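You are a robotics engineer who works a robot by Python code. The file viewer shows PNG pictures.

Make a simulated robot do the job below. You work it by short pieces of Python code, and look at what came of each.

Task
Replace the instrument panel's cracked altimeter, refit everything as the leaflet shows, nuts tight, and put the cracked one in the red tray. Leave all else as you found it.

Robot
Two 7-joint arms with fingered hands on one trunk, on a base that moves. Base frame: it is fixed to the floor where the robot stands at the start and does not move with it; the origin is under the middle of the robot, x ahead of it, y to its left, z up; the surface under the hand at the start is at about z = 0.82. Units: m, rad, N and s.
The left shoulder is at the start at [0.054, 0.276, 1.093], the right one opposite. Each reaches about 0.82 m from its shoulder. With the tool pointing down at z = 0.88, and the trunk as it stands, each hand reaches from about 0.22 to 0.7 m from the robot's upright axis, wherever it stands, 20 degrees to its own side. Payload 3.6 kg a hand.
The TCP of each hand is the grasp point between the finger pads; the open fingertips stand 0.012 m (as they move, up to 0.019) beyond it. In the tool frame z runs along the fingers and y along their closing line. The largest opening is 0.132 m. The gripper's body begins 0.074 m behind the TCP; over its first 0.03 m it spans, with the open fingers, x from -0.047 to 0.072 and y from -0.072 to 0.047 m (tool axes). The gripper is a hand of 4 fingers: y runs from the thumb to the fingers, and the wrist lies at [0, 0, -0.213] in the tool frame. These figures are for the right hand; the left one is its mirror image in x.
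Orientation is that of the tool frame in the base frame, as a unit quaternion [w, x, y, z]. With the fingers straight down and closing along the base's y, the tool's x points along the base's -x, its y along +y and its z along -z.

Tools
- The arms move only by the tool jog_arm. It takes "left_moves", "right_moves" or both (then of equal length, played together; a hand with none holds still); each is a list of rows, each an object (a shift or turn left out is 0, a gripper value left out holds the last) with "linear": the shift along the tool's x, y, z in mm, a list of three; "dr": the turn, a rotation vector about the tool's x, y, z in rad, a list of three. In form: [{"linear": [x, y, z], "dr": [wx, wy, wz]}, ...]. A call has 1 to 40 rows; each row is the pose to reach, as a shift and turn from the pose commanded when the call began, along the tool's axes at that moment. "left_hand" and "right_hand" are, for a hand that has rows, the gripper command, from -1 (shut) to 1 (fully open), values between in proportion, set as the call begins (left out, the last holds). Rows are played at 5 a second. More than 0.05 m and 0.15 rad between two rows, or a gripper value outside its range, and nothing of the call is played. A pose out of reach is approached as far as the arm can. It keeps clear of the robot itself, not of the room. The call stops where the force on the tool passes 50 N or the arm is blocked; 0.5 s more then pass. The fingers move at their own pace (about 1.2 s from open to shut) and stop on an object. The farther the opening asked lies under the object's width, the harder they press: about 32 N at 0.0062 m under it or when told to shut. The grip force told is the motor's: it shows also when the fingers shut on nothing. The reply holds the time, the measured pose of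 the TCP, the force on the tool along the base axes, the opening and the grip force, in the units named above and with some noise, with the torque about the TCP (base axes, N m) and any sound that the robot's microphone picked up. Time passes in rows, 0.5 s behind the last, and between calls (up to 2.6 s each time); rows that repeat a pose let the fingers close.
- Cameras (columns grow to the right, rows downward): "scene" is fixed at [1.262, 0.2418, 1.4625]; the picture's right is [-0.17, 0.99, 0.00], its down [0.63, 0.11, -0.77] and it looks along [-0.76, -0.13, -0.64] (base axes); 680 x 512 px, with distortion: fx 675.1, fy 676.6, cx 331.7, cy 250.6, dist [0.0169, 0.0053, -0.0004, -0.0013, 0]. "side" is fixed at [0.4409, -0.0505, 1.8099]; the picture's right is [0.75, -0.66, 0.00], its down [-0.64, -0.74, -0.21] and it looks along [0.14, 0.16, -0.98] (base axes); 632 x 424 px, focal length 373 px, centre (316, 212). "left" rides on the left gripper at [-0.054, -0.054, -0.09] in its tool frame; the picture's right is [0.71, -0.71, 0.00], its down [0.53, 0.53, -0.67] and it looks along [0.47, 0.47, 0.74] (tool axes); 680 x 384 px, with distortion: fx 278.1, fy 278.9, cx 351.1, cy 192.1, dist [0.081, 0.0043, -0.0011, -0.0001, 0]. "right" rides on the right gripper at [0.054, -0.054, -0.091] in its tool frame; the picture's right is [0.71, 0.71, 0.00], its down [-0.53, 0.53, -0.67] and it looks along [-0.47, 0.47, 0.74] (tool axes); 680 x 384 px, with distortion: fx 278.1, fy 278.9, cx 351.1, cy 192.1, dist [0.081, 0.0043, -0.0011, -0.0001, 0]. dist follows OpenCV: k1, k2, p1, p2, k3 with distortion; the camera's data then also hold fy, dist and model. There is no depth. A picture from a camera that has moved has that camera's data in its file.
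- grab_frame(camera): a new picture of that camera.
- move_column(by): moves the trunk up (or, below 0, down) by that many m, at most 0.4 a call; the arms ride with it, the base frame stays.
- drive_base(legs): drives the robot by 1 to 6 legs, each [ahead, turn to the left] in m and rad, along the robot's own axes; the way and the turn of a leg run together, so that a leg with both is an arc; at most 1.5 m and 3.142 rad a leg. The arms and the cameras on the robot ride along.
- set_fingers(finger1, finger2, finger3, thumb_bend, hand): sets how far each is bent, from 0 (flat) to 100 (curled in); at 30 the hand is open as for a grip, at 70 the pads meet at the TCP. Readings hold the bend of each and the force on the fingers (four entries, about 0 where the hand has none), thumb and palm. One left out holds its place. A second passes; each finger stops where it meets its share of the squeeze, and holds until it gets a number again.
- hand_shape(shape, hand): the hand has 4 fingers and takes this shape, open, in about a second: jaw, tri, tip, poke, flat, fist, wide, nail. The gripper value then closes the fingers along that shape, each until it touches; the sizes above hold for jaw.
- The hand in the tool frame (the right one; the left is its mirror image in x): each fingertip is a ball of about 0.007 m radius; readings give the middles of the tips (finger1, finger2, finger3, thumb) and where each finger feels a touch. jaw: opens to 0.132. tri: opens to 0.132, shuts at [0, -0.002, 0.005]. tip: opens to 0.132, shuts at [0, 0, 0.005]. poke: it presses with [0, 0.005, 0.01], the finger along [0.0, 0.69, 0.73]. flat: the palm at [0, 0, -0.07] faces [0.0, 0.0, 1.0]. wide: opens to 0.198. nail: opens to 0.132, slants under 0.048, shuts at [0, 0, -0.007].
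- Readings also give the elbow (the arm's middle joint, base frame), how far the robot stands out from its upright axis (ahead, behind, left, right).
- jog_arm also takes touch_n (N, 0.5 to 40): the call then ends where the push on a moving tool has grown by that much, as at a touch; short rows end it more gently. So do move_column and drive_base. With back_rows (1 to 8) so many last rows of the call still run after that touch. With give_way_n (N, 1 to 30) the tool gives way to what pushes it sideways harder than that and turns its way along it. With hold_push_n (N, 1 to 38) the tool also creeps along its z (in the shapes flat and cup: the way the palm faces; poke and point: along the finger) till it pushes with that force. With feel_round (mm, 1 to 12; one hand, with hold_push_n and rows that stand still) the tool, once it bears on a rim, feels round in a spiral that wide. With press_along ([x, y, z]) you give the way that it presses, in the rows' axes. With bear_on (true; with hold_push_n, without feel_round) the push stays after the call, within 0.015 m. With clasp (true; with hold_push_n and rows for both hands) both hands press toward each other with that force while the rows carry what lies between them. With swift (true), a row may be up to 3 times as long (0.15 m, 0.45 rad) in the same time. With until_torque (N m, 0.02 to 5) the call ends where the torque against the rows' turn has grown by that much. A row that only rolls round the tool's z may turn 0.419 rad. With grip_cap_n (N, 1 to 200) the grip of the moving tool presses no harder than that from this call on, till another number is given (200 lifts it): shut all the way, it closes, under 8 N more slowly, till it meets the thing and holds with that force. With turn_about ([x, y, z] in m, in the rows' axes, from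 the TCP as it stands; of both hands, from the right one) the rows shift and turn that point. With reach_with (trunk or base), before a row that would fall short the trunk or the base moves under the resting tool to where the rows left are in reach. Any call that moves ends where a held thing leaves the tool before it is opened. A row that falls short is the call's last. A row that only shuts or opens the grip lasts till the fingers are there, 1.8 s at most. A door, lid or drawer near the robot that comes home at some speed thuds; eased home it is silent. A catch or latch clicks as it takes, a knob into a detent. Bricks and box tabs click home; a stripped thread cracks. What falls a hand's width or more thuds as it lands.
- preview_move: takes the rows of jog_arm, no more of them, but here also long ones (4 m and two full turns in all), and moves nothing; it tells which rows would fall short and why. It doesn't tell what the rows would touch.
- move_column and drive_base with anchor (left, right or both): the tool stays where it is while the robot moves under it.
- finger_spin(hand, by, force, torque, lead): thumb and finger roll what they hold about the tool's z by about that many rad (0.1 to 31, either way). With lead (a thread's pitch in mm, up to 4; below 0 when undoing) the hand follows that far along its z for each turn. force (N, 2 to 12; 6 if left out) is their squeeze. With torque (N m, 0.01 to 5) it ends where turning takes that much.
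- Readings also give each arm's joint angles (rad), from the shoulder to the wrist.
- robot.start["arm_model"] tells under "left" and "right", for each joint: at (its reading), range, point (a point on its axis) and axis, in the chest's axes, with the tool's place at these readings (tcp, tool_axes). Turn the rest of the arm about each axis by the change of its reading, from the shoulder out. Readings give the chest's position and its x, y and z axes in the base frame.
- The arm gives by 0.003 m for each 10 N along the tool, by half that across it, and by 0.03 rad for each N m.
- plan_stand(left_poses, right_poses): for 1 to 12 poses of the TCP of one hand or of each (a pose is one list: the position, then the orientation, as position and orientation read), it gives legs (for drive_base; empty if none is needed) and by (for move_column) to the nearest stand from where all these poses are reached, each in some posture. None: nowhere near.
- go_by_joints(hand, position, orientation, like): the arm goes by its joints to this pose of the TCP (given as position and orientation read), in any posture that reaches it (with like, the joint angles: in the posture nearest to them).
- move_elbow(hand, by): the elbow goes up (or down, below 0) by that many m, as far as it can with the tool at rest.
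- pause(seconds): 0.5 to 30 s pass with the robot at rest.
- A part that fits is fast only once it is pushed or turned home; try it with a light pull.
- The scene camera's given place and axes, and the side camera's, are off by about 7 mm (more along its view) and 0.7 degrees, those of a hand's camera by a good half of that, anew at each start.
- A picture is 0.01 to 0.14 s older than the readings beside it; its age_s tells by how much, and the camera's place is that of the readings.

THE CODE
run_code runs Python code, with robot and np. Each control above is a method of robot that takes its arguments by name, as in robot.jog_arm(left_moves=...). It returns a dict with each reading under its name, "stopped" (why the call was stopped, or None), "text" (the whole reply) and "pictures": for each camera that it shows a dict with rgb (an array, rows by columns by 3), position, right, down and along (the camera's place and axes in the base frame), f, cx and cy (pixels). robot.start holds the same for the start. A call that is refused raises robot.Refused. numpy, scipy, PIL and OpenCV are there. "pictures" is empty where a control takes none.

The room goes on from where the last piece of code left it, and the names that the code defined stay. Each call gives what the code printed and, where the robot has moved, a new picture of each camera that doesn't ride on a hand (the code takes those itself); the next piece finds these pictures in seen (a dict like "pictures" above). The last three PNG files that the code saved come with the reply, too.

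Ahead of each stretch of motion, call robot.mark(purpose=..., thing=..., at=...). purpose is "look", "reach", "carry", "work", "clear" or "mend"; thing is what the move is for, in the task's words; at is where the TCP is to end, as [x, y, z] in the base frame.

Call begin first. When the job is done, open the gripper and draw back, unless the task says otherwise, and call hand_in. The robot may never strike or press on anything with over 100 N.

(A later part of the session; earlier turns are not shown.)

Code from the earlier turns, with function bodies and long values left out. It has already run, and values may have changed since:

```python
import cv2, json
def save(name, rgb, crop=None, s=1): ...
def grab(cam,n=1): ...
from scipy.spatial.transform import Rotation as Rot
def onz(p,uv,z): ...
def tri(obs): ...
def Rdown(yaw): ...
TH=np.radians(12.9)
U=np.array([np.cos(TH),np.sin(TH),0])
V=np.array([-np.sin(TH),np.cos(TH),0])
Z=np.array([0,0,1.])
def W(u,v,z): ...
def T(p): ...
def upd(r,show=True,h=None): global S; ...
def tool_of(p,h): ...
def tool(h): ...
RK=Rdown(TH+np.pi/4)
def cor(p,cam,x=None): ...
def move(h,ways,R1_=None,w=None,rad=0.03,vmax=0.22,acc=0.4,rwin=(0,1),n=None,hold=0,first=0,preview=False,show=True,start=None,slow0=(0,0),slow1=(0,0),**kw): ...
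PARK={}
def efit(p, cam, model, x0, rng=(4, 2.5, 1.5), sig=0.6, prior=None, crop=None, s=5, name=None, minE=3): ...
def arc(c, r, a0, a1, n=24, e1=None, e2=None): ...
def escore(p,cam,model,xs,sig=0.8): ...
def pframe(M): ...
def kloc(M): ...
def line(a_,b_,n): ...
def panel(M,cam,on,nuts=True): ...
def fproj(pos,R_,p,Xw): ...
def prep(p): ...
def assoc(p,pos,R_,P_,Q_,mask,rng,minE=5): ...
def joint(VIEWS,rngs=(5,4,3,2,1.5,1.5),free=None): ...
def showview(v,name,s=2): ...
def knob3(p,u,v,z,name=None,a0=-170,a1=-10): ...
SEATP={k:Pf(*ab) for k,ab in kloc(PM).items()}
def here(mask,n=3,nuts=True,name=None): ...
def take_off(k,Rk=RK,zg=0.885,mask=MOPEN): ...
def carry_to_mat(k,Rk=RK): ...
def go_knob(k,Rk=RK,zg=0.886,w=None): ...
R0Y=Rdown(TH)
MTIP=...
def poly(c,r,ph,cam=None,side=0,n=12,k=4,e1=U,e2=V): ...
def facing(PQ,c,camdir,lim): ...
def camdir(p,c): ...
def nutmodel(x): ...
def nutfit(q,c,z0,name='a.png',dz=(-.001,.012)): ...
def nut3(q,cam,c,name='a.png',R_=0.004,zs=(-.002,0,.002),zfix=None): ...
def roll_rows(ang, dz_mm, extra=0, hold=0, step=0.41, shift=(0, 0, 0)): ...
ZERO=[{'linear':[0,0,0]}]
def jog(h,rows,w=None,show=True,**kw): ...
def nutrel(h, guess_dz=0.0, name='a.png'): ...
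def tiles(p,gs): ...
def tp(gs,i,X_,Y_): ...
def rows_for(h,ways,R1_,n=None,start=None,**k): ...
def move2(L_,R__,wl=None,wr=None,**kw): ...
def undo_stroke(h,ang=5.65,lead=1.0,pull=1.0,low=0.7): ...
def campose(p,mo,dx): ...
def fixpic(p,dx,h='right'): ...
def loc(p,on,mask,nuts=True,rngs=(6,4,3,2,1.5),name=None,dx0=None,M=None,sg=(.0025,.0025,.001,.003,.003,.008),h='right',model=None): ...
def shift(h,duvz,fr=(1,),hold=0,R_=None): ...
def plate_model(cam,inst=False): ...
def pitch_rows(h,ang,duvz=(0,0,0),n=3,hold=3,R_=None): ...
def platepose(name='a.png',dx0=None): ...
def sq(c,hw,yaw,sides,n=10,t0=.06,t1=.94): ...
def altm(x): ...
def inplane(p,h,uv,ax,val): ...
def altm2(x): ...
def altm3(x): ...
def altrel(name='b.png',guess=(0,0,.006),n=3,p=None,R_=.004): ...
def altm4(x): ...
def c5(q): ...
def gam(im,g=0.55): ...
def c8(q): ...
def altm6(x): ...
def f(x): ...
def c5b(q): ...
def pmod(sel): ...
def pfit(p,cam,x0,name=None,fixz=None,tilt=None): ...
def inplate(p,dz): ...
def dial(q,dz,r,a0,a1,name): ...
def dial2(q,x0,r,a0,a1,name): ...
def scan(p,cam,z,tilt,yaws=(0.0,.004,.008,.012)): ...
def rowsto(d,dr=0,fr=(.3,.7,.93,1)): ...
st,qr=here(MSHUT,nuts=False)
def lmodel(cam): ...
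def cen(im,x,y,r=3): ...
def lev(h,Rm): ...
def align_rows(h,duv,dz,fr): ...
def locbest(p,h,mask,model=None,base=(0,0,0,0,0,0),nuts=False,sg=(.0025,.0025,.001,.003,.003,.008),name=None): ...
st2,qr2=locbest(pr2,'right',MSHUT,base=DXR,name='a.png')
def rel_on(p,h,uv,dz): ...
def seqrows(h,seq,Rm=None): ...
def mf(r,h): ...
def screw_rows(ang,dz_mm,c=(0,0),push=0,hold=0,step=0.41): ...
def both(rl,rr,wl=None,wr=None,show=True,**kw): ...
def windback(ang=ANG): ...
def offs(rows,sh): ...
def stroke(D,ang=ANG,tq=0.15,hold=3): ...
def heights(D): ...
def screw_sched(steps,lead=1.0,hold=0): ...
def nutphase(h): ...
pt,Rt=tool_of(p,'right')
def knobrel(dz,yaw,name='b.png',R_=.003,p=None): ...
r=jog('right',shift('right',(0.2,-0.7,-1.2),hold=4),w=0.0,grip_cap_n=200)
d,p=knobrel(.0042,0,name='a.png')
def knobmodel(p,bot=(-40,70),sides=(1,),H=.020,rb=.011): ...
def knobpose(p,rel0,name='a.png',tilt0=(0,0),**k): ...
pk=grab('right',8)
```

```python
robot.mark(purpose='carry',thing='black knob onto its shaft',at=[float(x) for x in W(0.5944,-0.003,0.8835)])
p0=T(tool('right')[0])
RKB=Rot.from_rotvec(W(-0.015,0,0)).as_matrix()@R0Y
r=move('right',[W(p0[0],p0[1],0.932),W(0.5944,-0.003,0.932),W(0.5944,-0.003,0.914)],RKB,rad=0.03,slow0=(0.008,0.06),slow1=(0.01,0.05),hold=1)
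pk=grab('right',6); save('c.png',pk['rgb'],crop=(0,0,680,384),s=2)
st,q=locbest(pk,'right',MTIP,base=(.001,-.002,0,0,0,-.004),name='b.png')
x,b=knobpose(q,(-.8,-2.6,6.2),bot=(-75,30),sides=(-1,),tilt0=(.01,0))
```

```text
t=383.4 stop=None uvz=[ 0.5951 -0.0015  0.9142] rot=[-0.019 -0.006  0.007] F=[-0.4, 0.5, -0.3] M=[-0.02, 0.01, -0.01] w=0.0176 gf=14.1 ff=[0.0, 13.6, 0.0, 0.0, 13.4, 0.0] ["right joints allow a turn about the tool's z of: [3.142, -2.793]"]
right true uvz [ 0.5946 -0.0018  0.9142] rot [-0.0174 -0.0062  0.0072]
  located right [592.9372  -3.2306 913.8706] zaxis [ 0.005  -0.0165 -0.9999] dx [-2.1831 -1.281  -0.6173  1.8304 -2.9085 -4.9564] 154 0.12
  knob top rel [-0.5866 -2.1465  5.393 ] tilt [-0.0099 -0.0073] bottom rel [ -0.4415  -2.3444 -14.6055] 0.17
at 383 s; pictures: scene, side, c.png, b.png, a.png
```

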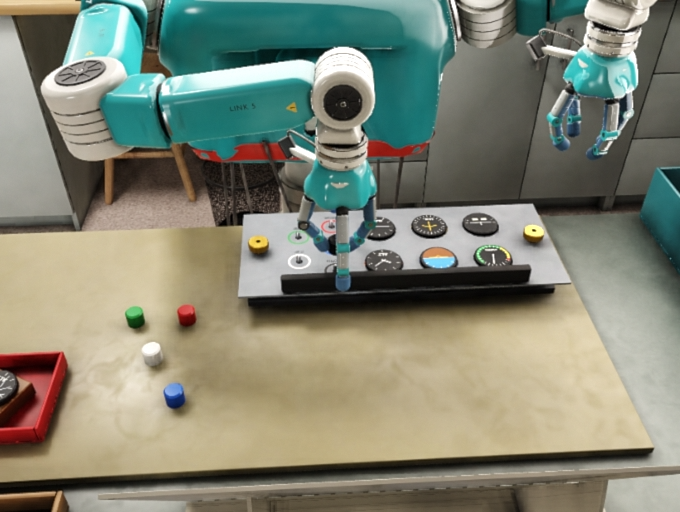

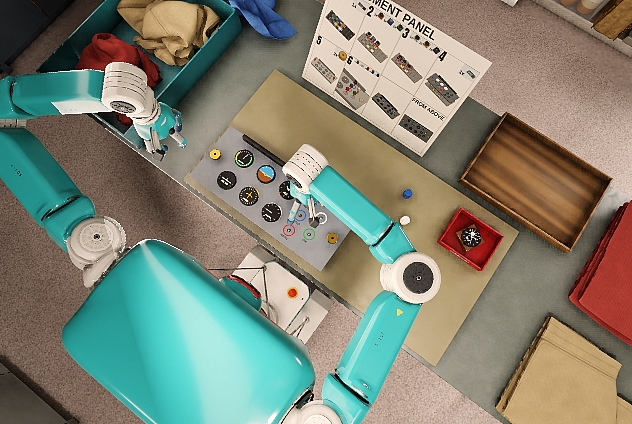

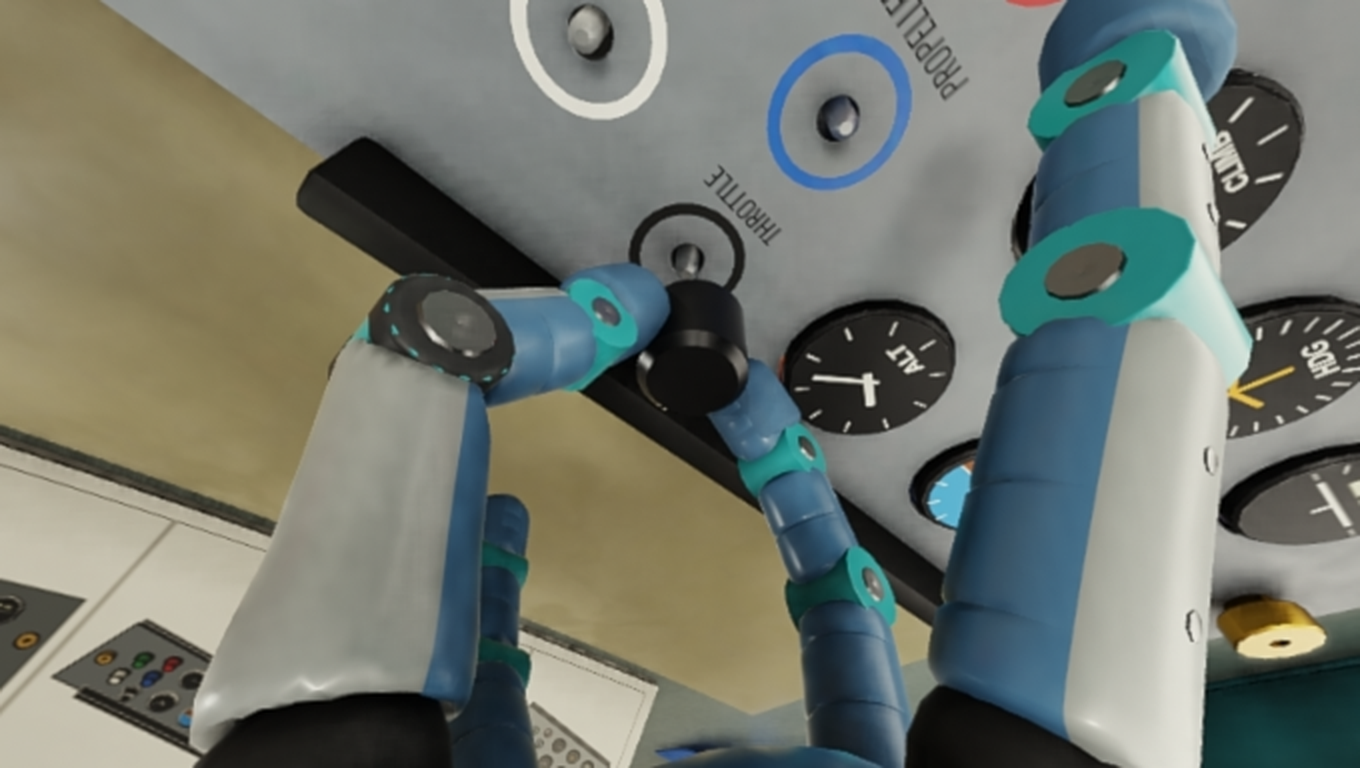

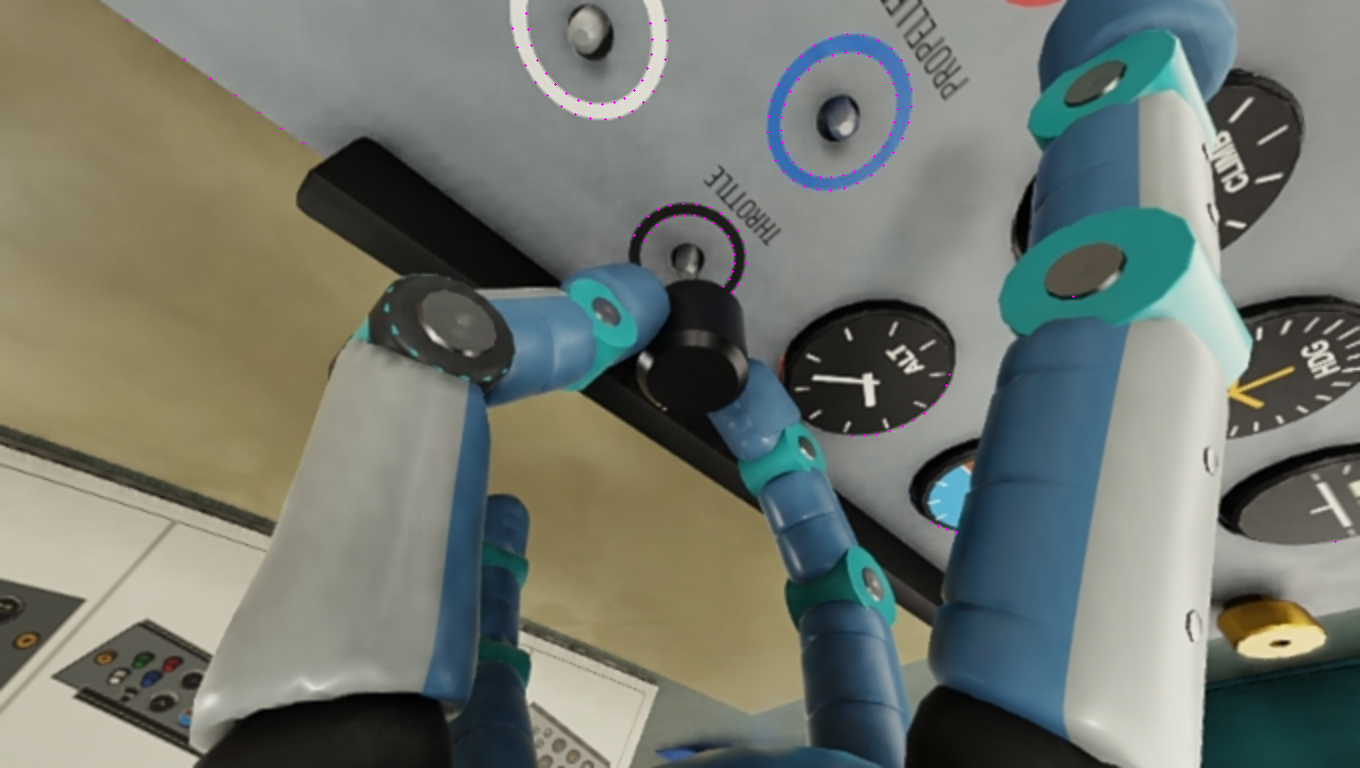

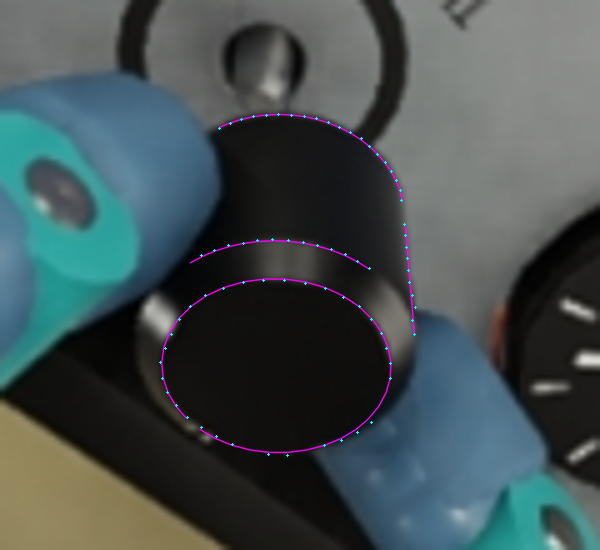

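```python
obs={'blue':[(q,(422.5,63)),(qr,(125.5,38)),(qr2,(61.5,49))],'white':[(q,(292,18.5)),(qr,(261,32)),(qr2,(232,46.5))],'red':[(qr,(133.5,132.5)),(qr2,(86.5,160.5))],'green':[(qr,(241,133.5))],'black':[(q,(343.5,137.5))]}
tiles=[]
for k,o in obs.items():
    for pp,uv in o:
        x0,y0=int(uv[0])-12,int(uv[1])-14; t=cv2.resize(gam(pp['rgb'][y0:y0+25,x0:x0+25],.8),None,fx=12,fy=12,interpolation=cv2.INTER_CUBIC)
        cv2.circle(t,(int((uv[0]-x0+.5)*12),int((uv[1]-y0+.5)*12)),2,(255,0,255),-1); tiles.append(t)
save('a.png',np.vstack([np.hstack(tiles[:5]),np.hstack(tiles[5:])]))
for k,o in obs.items():
    if len(o)>1:
        X,e=tri([(cor(pp,'right'),np.array(uv)) for pp,uv in o]); print(k,T(X)*1000,e,(T(X)[:2]-np.array(SEATP[k][:2]))*1000)
    for z in (.8785,.8795): print('    ',z,[np.round((T(onz(cor(pp,'right'),np.array(uv),z))[:2]-np.array(SEATP[k][:2]))*1000,2) for pp,uv in o])
print(SEATP)
```

```text
blue [546.462   -7.352  878.0927] [0.2, 0.1, 0.2] [  11.3956 -122.9645]
     0.8785 [array([  11.3 , -123.34]), array([  11.5 , -123.11]), array([  11.8 , -123.08])]
     0.8795 [array([  11.24, -123.71]), array([  12.02, -123.64]), array([  12.45, -123.78])]
white [572.3138 -55.052  877.2093] [0.2, 0.2, 0.2] [   1.2594 -129.836 ]
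     0.8785 [array([   0.96, -129.64]), array([   1.87, -130.14]), array([   1.55, -130.23])]
     0.8795 [array([   0.69, -129.62]), array([   2.19, -130.3 ]), array([   1.95, -130.47])]
red [500.5043  -8.1545 880.0833] [0.4, 0.4] [  12.0494 -113.042 ]
     0.8785 [array([  10.95, -111.88]), array([   9.98, -112.25])]
     0.8795 [array([  11.83, -112.41]), array([  11.09, -112.95])]
     0.8785 [array([   1.39, -118.41])]
     0.8795 [array([   2.1 , -118.57])]
     0.8785 [array([  12.56, -133.31])]
     0.8795 [array([  12.11, -133.68])]
{'red': array([0.4885, 0.1049, 0.8689]), 'blue': array([0.5351, 0.1156, 0.8689]), 'black': array([0.5817, 0.1263, 0.8689]), 'green': array([0.5205, 0.0632, 0.8689]), 'white': array([0.5711, 0.0748, 0.8689])}
at 383 s; pictures: a.png
```

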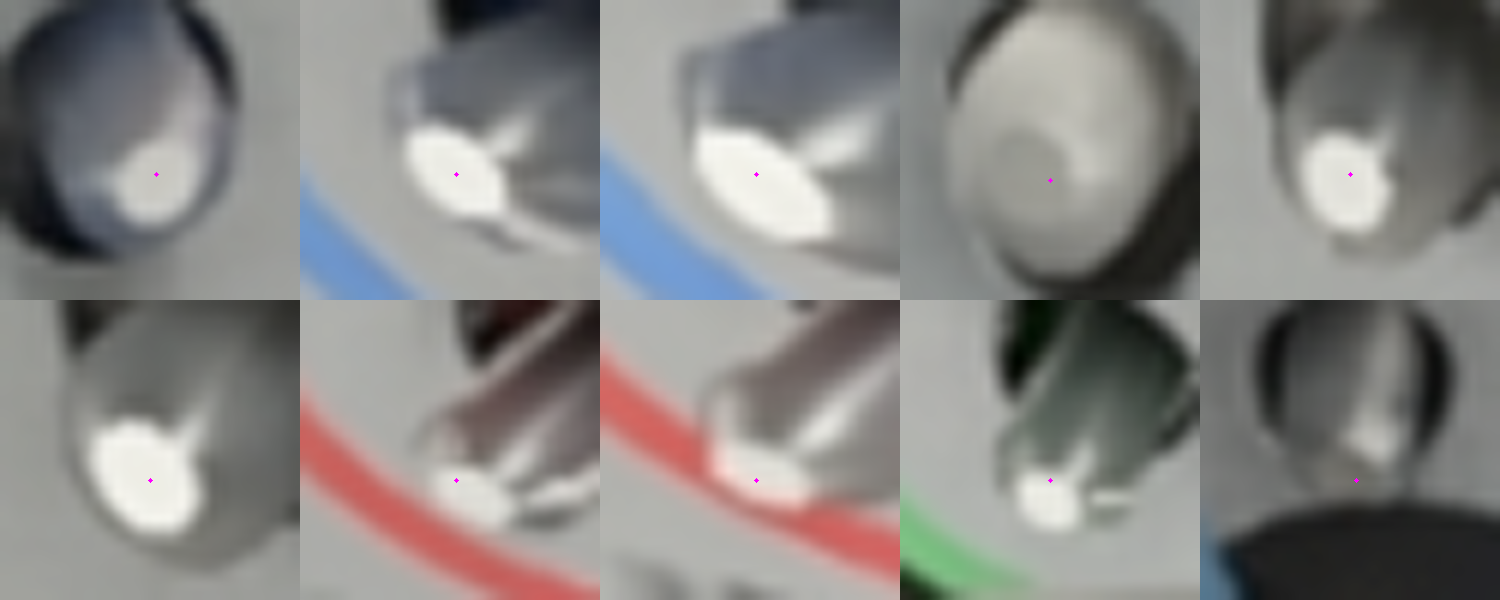

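```python
adj={'blue':[(2,8),(-3,-3),(5,8)],'white':[(-22,-9),(-4,8)],'red':[(16,14),(3,-6)],'green':[(0,18)],'black':[(-3,0)]}; adj['white'].append((-4,-4))
ob2={k:[(pp,np.array(uv)+np.array(a)/12) for (pp,uv),a in zip(o,adj[k])] for k,o in obs.items()}
for k,o in ob2.items():
    if len(o)>1:
        X,e=tri([(cor(pp,'right'),uv) for pp,uv in o]); print(k,T(X)*1000,e,(T(X)-T(SEATP[k]))[:2]*1000)
    for z in (.8775,.8780): print('    ',k,z,[np.round((T(onz(cor(pp,'right'),uv,z))-T(SEATP[k]))[:2]*1000,2) for pp,uv in o])
print('knob bottom',T(st[0])*1000+b,'black seat',T(SEATP['black'])*1000)
```

```text
blue [546.4864  -7.3228 878.2152] [0.0, 0.0, 0.0] [-0.886  -0.5637]
     blue 0.8775 [array([-0.85, -0.34]), array([-1.28, -0.13]), array([-1.34, -0.07])]
     blue 0.878 [array([-0.88, -0.52]), array([-1.01, -0.4 ]), array([-1.01, -0.42])]
white [572.4768 -55.3117 878.116 ] [0.2, 0.1, 0.1] [-0.8604 -0.7202]
     white 0.8775 [array([-0.75, -0.89]), array([-1.04, -0.52]), array([-1.08, -0.5 ])]
     white 0.878 [array([-0.89, -0.88]), array([-0.87, -0.61]), array([-0.88, -0.62])]
red [499.3107  -7.782  878.9563] [0.0, 0.0] [-0.2323 -0.9747]
     red 0.8775 [array([-1.51, -0.18]), array([-1.87,  0.03])]
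     red 0.878 [array([-1.06, -0.45]), array([-1.31, -0.33])]
     green 0.8775 [array([-1.2 , -0.59])]
     green 0.878 [array([-0.84, -0.67])]
     black 0.8775 [array([-0.43,  0.02])]
     black 0.878 [array([-0.65, -0.16])]
knob bottom [592.4957  -5.575  899.2651] black seat [595.2018  -6.7107 868.8877]
at 383 s; pictures: none, as the robot has not moved
```

```python
SHAFT={k:T(v)+np.array([-.00087,-.0005,0]) for k,v in SEATP.items()}
for k in SHAFT: SHAFT[k][2]=.8781
def approach(duv,dz,fr=((.45,.12),(.9,.4),(1,.72),(1,.93),(1,1))):
    return jog('right',seqrows('right',[(duv[0]*a,duv[1]*a,dz*b) for a,b in fr]))
def check(k,mask,base,rel0,**kw):
    pk=grab('right',5); st,q=locbest(pk,'right',mask,base=base,name='b.png'); x,b=knobpose(q,rel0,**kw)
    B=T(st[0])*1000+b; d=SHAFT[k]*1000-B; print('  knob top z',round(x[2]*1000,2),'shaft tip - knob bottom',d); return d,x,st,q
r=approach((1.9,-1.4),-19.0)
d,x,st,q=check('black',MTIP,(-.0015,-.0015,0,0,0,-.004),(-.6,-2.2,5.5),bot=(-75,30),sides=(-1,))
```

```text
t=384.6 stop=None uvz=[ 0.597  -0.0037  0.8955] rot=[-0.017 -0.006  0.005] F=[0.3, 1.1, -0.2] M=[0.01, 0.02, 0.01] w=0.0176 gf=14.1 ff=[0.0, 13.6, 0.0, 0.0, 13.5, 0.1] ["right joints allow a turn about the tool's z of: [3.142, -2.793]"]
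   q7 -0.084 meanF None
  located right [595.3093  -4.4646 895.4107] zaxis [ 0.0034 -0.015  -0.9999] dx [-0.9485 -1.268   0.0267  1.1798 -0.4997 -4.7199] 155 0.12
  knob top rel [-0.8253 -2.4092  5.8768] tilt [-0.013  -0.0056] bottom rel [ -0.7124  -2.6698 -14.1212] 0.17
  knob top z 901.29 shaft tip - knob bottom [-0.2651 -0.0763 -3.1895]
at 385 s; pictures: scene, side, b.png, a.png
```

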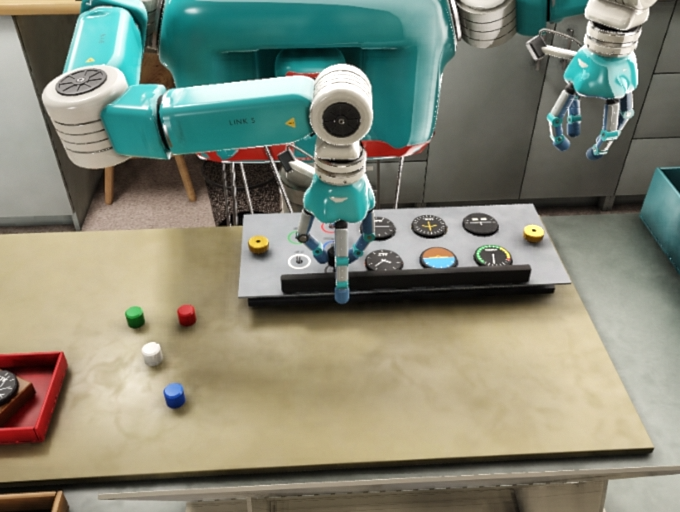

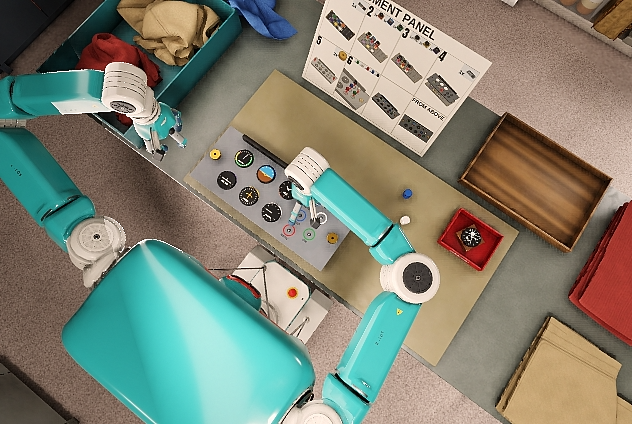

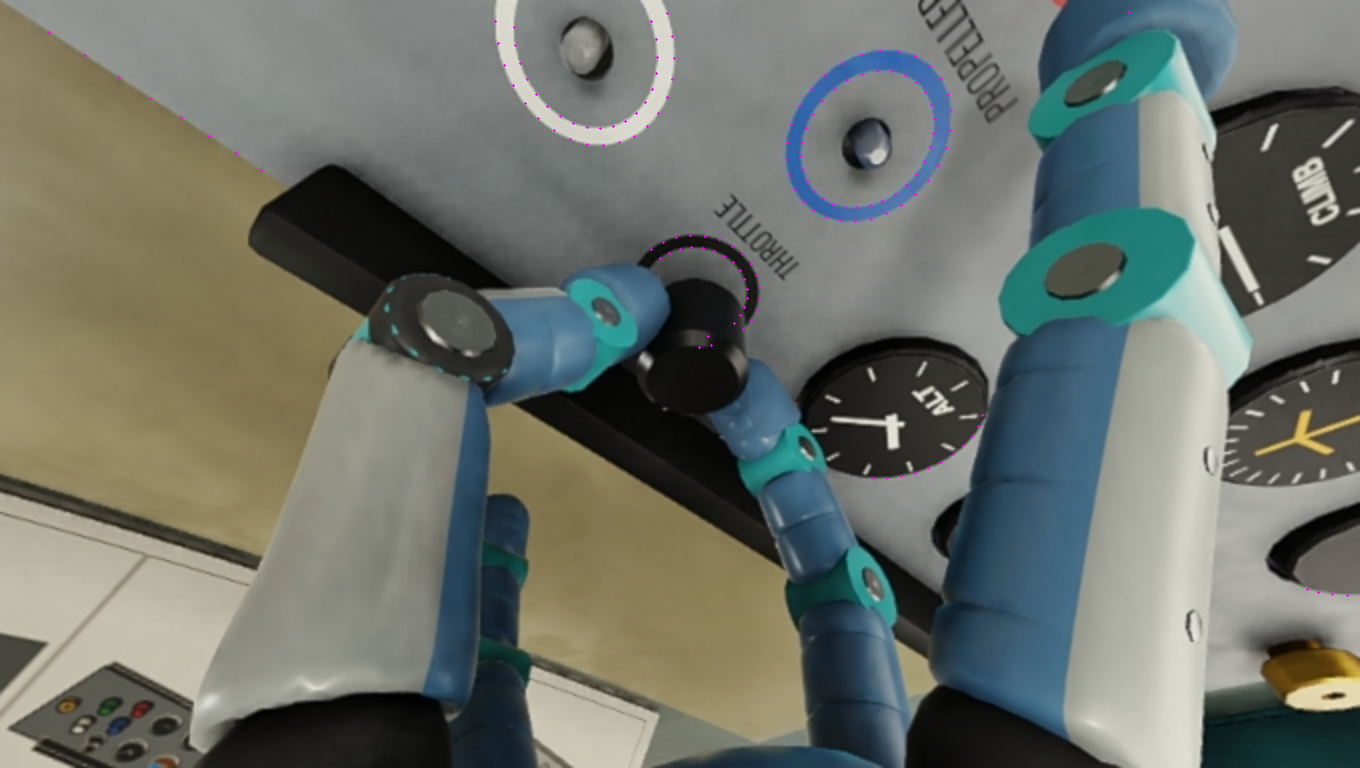

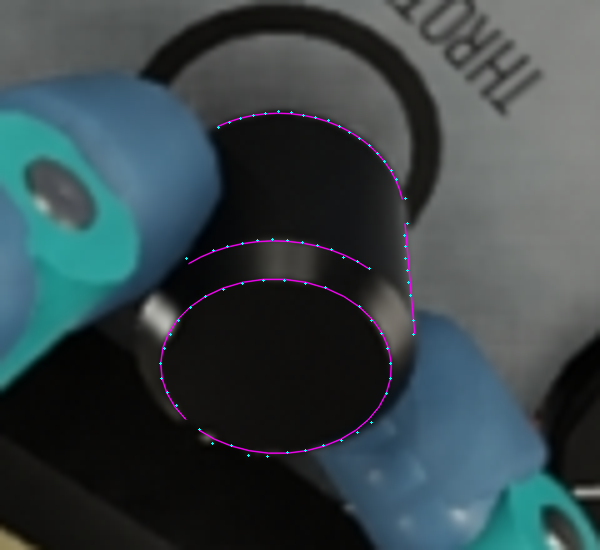

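```python
def extra(r): return [x for x in r['text'].split('\n') if not x.startswith(('left_','right_','t:','chest','robot x','stands','trunk','left joints','right joints'))]
robot.mark(purpose='work',thing='press the black knob home',at=[float(x) for x in W(0.5968,-0.0038,0.883)])
r=jog('right',seqrows('right',[(-.25,-.05,z) for z in (-2,-4,-6,-7.5,-9,-10.5,-12,-13.3,-14.5,-14.5,-14.5,-14.5)]),touch_n=10); print(extra(r),r['right_fingertips'])
d,x,st,q=check('black',MTIP,(-.001,-.0013,0,0,0,-.004),(-.6,-2.2,6),bot=(-75,30),sides=(-1,))
```

```text
t=387.2 stop=None uvz=[ 0.5984 -0.0031  0.8818] rot=[-0.018 -0.004  0.005] F=[2.7, -1.2, 1.4] M=[0.03, 0.0, 0.02] w=0.0184 gf=31.9 ff=[0.1, 28.3, 0.1, 0.1, 29.4, 0.0] ["right joints allow a turn about the tool's z of: [3.142, -2.793]", 'heard: snap']
   q7 -0.086 meanF [2.72, -1.01, 2.87]
['heard: snap'] [[0.0777, -0.0003, 0.0029], [0.0006, 0.0108, 0.0044], [-0.0759, 0.0008, 0.0036], [0.0004, -0.0161, 0.0037]]
  located right [596.4523  -5.0662 880.9332] zaxis [ 0.0043 -0.0148 -0.9999] dx [-0.6772 -2.5027 -0.3056  1.9749 -1.9527 -1.301 ] 146 0.12
  knob top rel [-1.5307 -1.9187  7.8507] tilt [ 0.0085 -0.0057] bottom rel [ -1.4173  -1.748  -12.1483] 0.09
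  knob top z 888.78 shaft tip - knob bottom [-0.7032 -0.3966  9.3151]
at 387 s; pictures: scene, side, b.png, a.png
```

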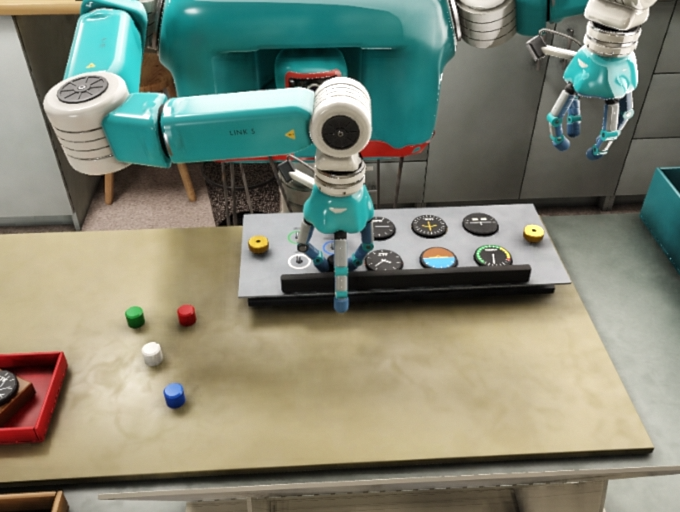

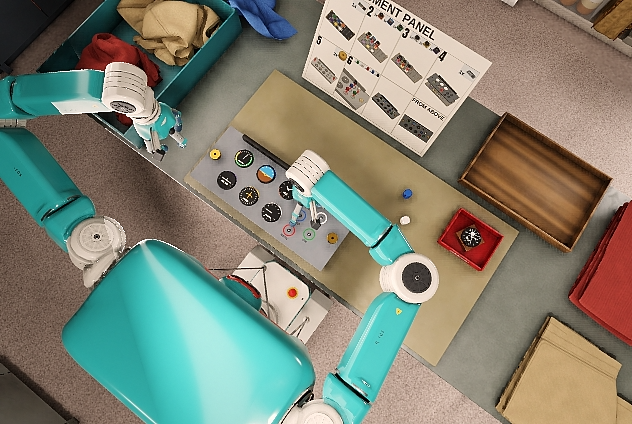

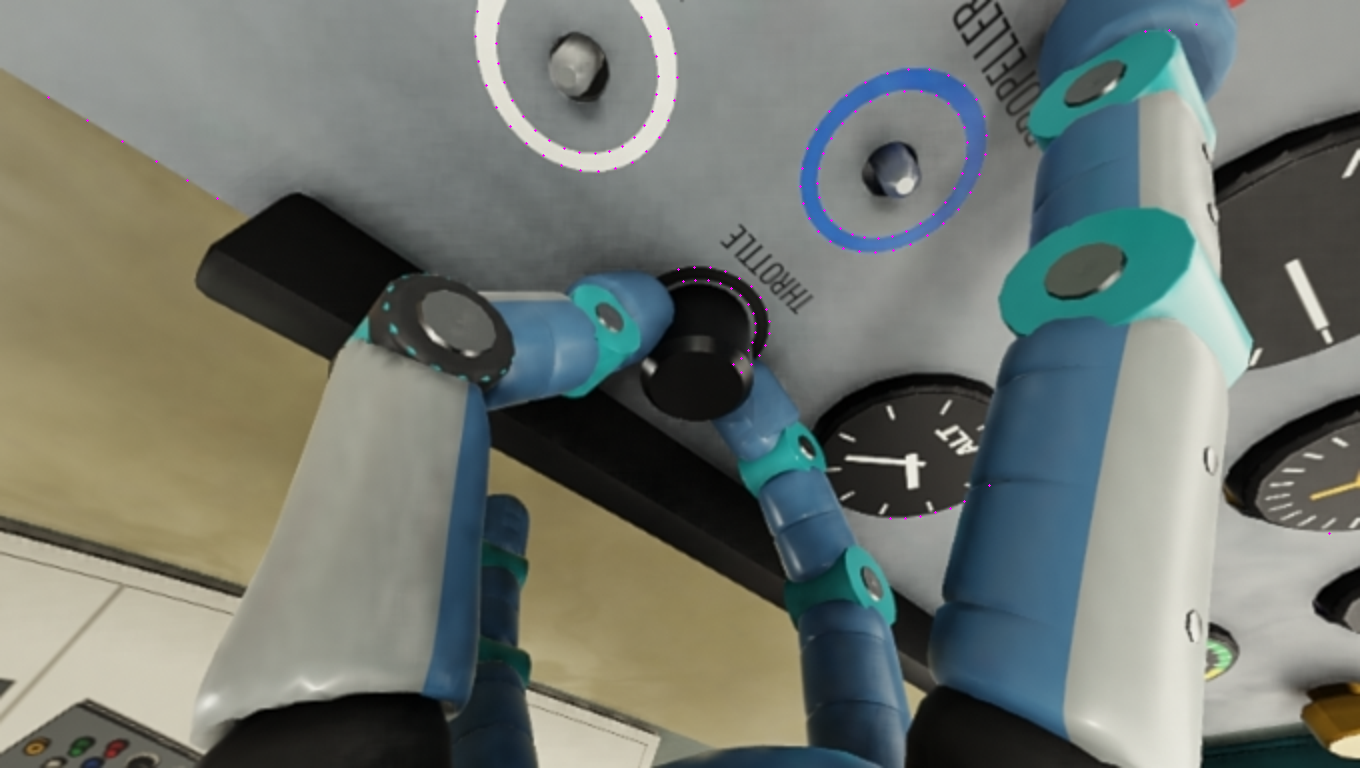

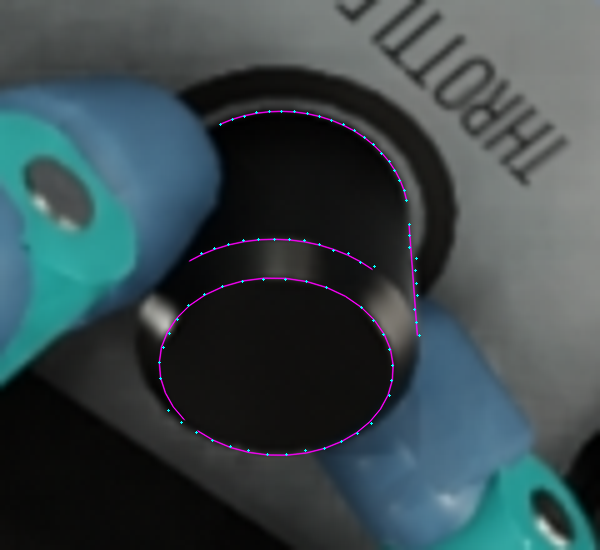

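```python
r=jog('right',seqrows('right',[(.35,-.15,z) for z in (1.2,2.2,2.2,2.2,2.2)])); print(extra(r))
d,x,st,q=check('black',MTIP,(-.001,-.0013,0,0,0,-.004),(-1.4,-2,7),bot=(-75,30),sides=(-1,))
```

```text
t=388.9 stop=None uvz=[ 0.5967 -0.003   0.8832] rot=[-0.018 -0.004  0.007] F=[-0.3, 2.0, -0.3] M=[-0.01, 0.01, 0.01] w=0.0177 gf=14.4 ff=[0.1, 13.8, 0.1, 0.1, 12.0, 0.0] ["right joints allow a turn about the tool's z of: [3.142, -2.793]"]
   q7 -0.087 meanF [0.41, 0.96, -0.52]
[]
  located right [596.2568  -4.6226 882.1627] zaxis [ 0.0031 -0.0139 -0.9999] dx [ 0.0173 -1.4683 -1.2599  1.2436 -2.7167 -2.5078] 150 0.12
  knob top rel [-1.3367 -2.3673  6.5558] tilt [ 0.0099 -0.0081] bottom rel [ -1.1743  -2.17   -13.4426] 0.14
  knob top z 888.72 shaft tip - knob bottom [-0.7507 -0.4181  9.3799]
at 389 s; pictures: scene, side, b.png, a.png
```

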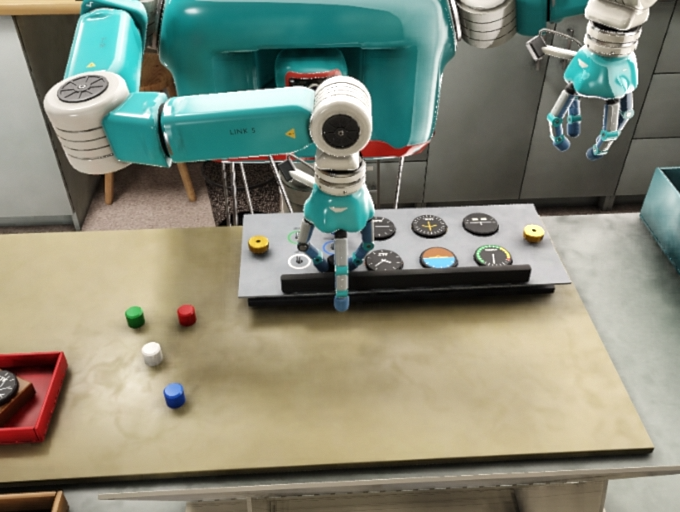

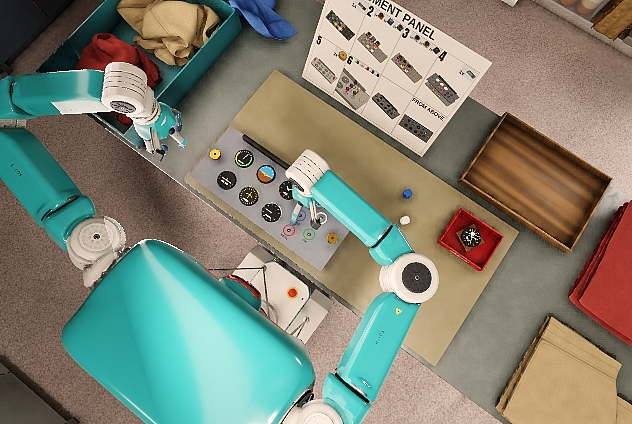

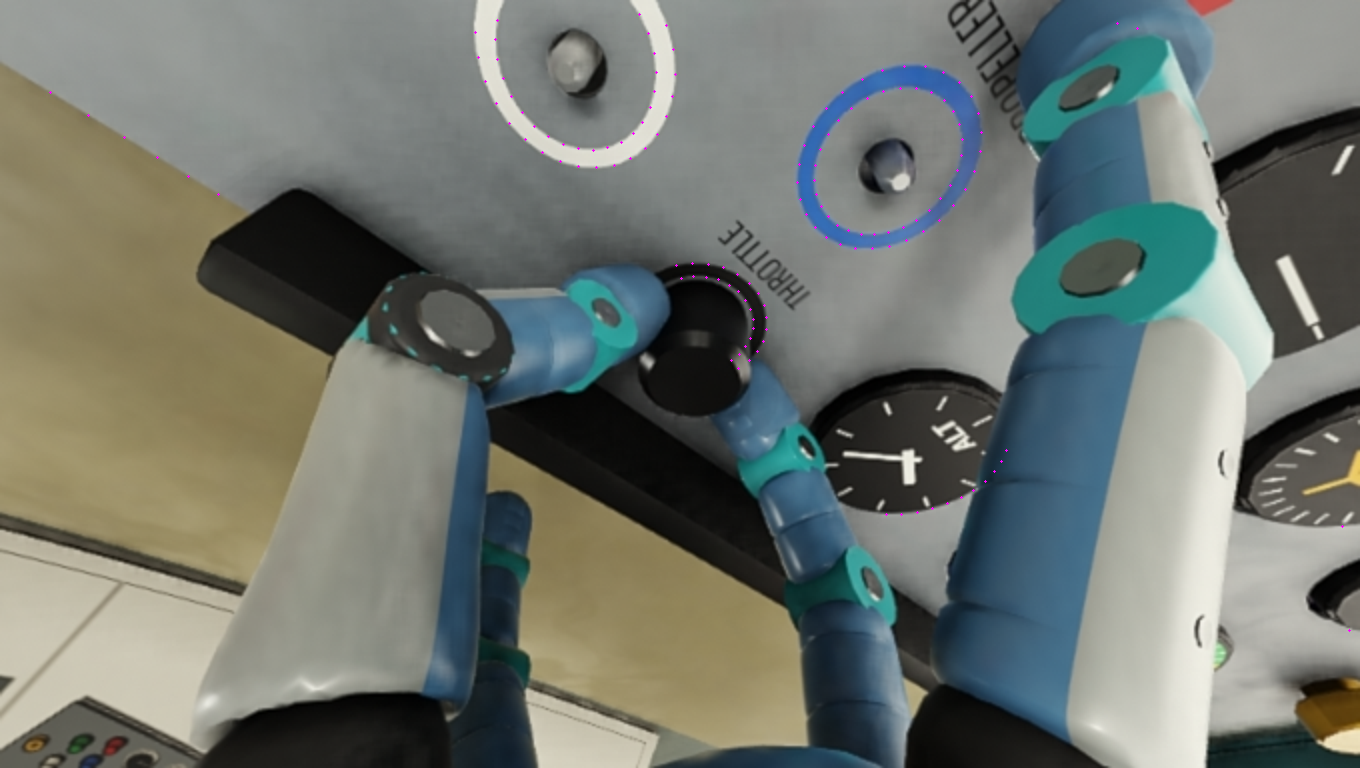

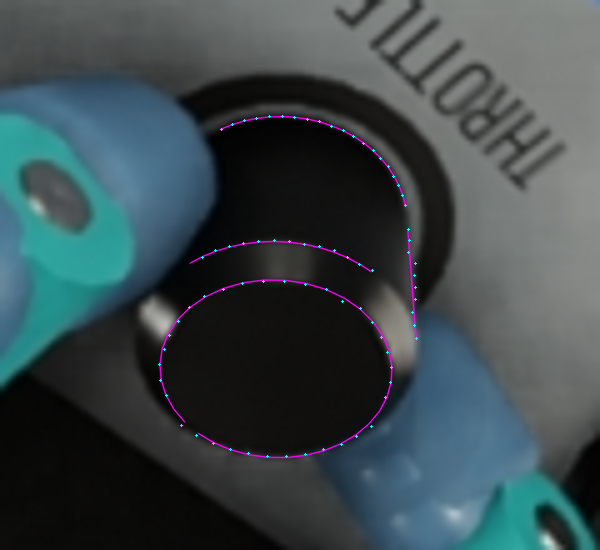

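```python
r=jog('right',seqrows('right',[(0,.1,z) for z in (0.8,1.5,1.5,1.5,1.5)])); print(extra(r))
d,x,st,q=check('black',MTIP,(-.0003,-.0013,-.0005,0,0,-.003),(-1.4,-2.3,5.5),bot=(-75,30),sides=(-1,))
```

```text
t=390.4 stop=None uvz=[ 0.5981 -0.0044  0.8821] rot=[-0.018 -0.004  0.003] F=[0.9, 1.9, -3.2] M=[0.03, 0.01, -0.04] w=0.0181 gf=32.0 ff=[0.1, 28.3, 0.0, 0.0, 26.4, 0.1] ["right joints allow a turn about the tool's z of: [3.142, -2.793]"]
   q7 -0.087 meanF [1.19, 2.31, -2.98]
[]
  located right [596.8582  -5.5222 881.5743] zaxis [ 0.003  -0.0142 -0.9999] dx [-0.1303 -1.8291  0.1724  2.397  -1.7874 -1.5862] 148 0.12
  knob top rel [-2.0842 -1.5709  7.4106] tilt [ 0.0089 -0.0107] bottom rel [ -1.8701  -1.3924 -12.5874] 0.09
  knob top z 888.98 shaft tip - knob bottom [-0.6563 -0.2961  9.1131]
at 390 s; pictures: scene, side, b.png, a.png
```

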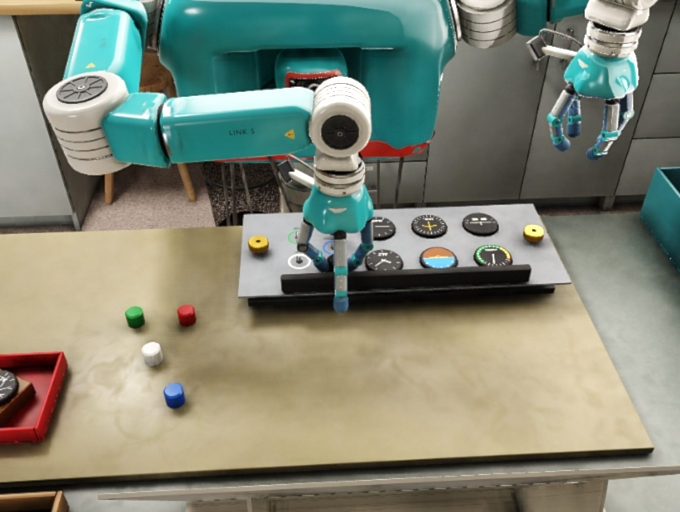

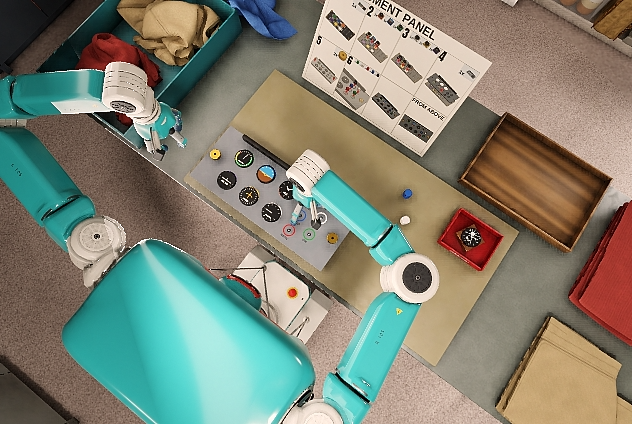

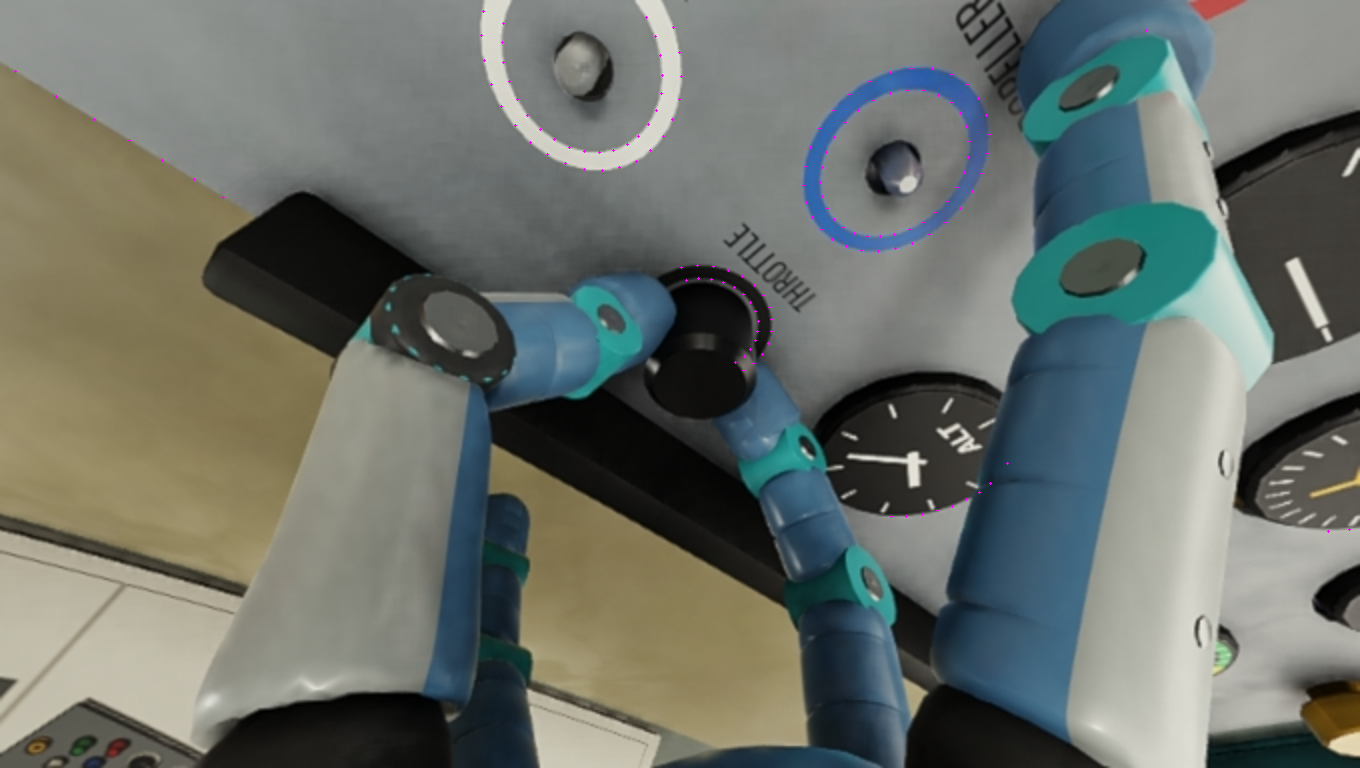

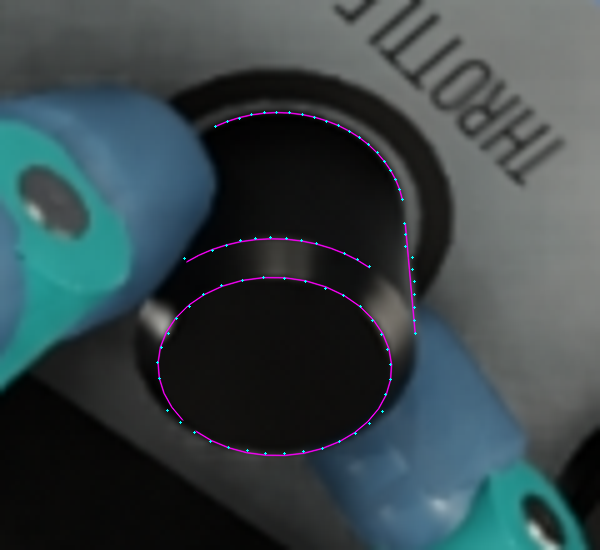

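```python
ON=['black']
robot.mark(purpose='clear',thing='black knob',at=[float(x) for x in W(0.597,-0.004,0.93)])
r=jog('right',ZERO,w=0.036); print(extra(r))
robot.mark(purpose='reach',thing='blue knob',at=[float(x) for x in W(0.771,-0.1995,0.849)])
p0=T(tool('right')[0])
r=move('right',[W(p0[0],p0[1],0.932),W(0.771,-0.1995,0.928),W(0.771,-0.1995,0.892)],RK,rad=0.025,slow0=(0.012,0.06),rwin=(0.25,0.95))
r=upd(robot.hand_shape(shape='jaw',hand='right'),True,'right')
p=grab('right',4); pt,Rt=tool_of(p,'right')
d,p=knobrel(0.8535-T(pt)[2],45,p=p,R_=.005); save('a.png',p['rgb'])
```

```text
t=392.3 stop=None uvz=[ 0.5978 -0.0044  0.8821] rot=[-0.018 -0.004  0.003] F=[0.0, -0.2, 0.0] M=[-0.03, 0.05, 0.0] w=0.0363 gf=0.0 ff=[0.0, 0.0, 0.0, 0.0, 0.1, 0.0] ["right joints allow a turn about the tool's z of: [3.142, -2.793]"]
   q7 -0.089 meanF [0.22, 0.13, -0.37]
[]
t=395.0 stop=None uvz=[ 0.7724 -0.2011  0.8936] rot=[0.002 0.    0.783] F=[0.9, -0.7, -0.5] M=[-0.02, -0.01, 0.02] w=0.0363 gf=0.0 ff=[0.0, 0.1, 0.1, 0.0, 0.0, 0.0] ["right joints allow a turn about the tool's z of: [4.538, -1.396]"]
right true uvz [ 0.7712 -0.2002  0.8952] rot [0.0033 0.0007 0.7845]
t=395.9 stop=None uvz=[ 0.7723 -0.2008  0.8934] rot=[0.002 0.    0.783] F=[0.5, 0.0, 0.6] M=[0.01, 0.03, 0.01] w=0.1243 gf=0.0 ff=[0.0, 0.0, 0.1, 0.0, 0.0, 0.0] []
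  knob [ 769.9597 -198.3143  855.2398] rel [ -1.1228   1.503  -39.8789] 0.11
at 396 s; pictures: scene, side, b.png, a.png
```

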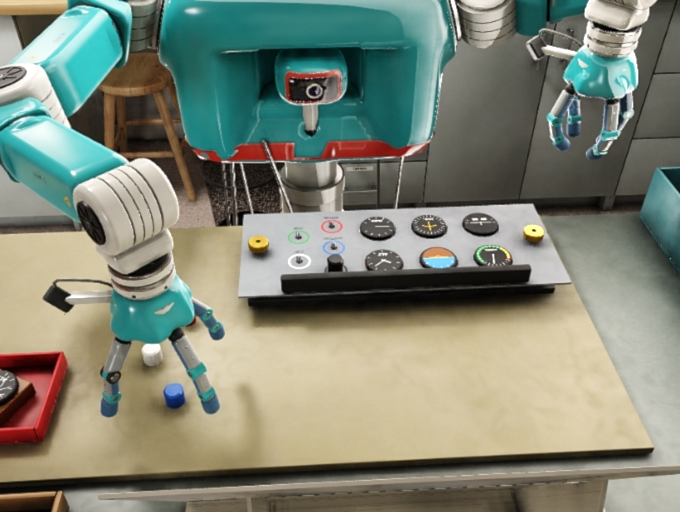

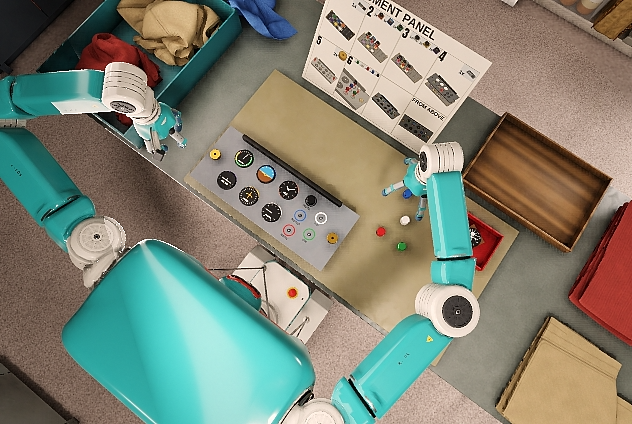

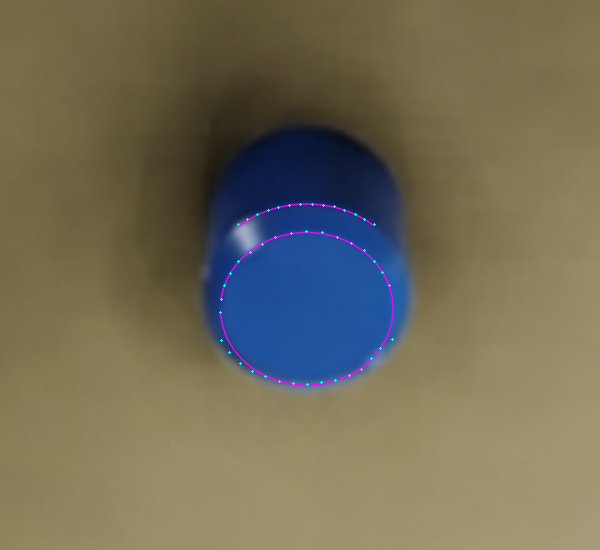

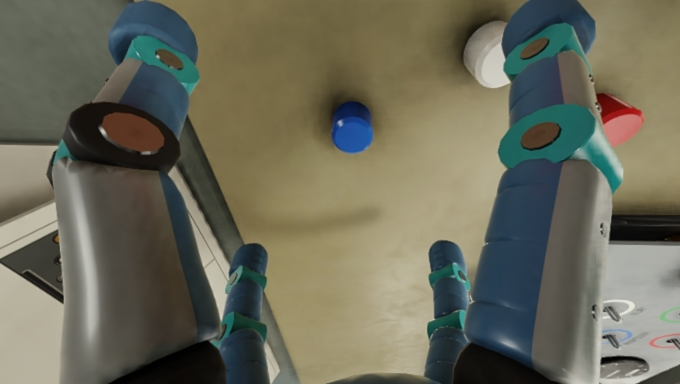

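```python
tg=T(pt)+np.array([-1.1,2.0,-44.5])/1000
r=move('right',[W(tg[0],tg[1],0.875),W(*tg)],None,w=0.036,vmax=0.055,start=(pt,Rt),hold=1)
d,p=knobrel(.004,45); print(r['right_fingertips'])
```

```text
t=397.6 stop=None uvz=[ 0.7702 -0.1987  0.8494] rot=[0.002 0.    0.783] F=[0.9, -0.5, 0.1] M=[0.03, 0.01, 0.0] w=0.041 gf=12.8 ff=[0.0, 0.0, 0.0, 0.1, 0.0, 0.1] ["right joints allow a turn about the tool's z of: [4.712, -1.396]"]
right true uvz [ 0.7709 -0.1998  0.8498] rot [0.0036 0.0012 0.7815]
  knob [ 770.8193 -199.6164  853.7162] rel [-0.1269  0.2182  3.8672] 0.1
[[0.0258, -0.0002, 0.0058], [0.0, 0.0255, 0.0057], [-0.0259, -0.0005, 0.0048], [0.0007, -0.0297, 0.0053]]
at 398 s; pictures: scene, side, b.png
```

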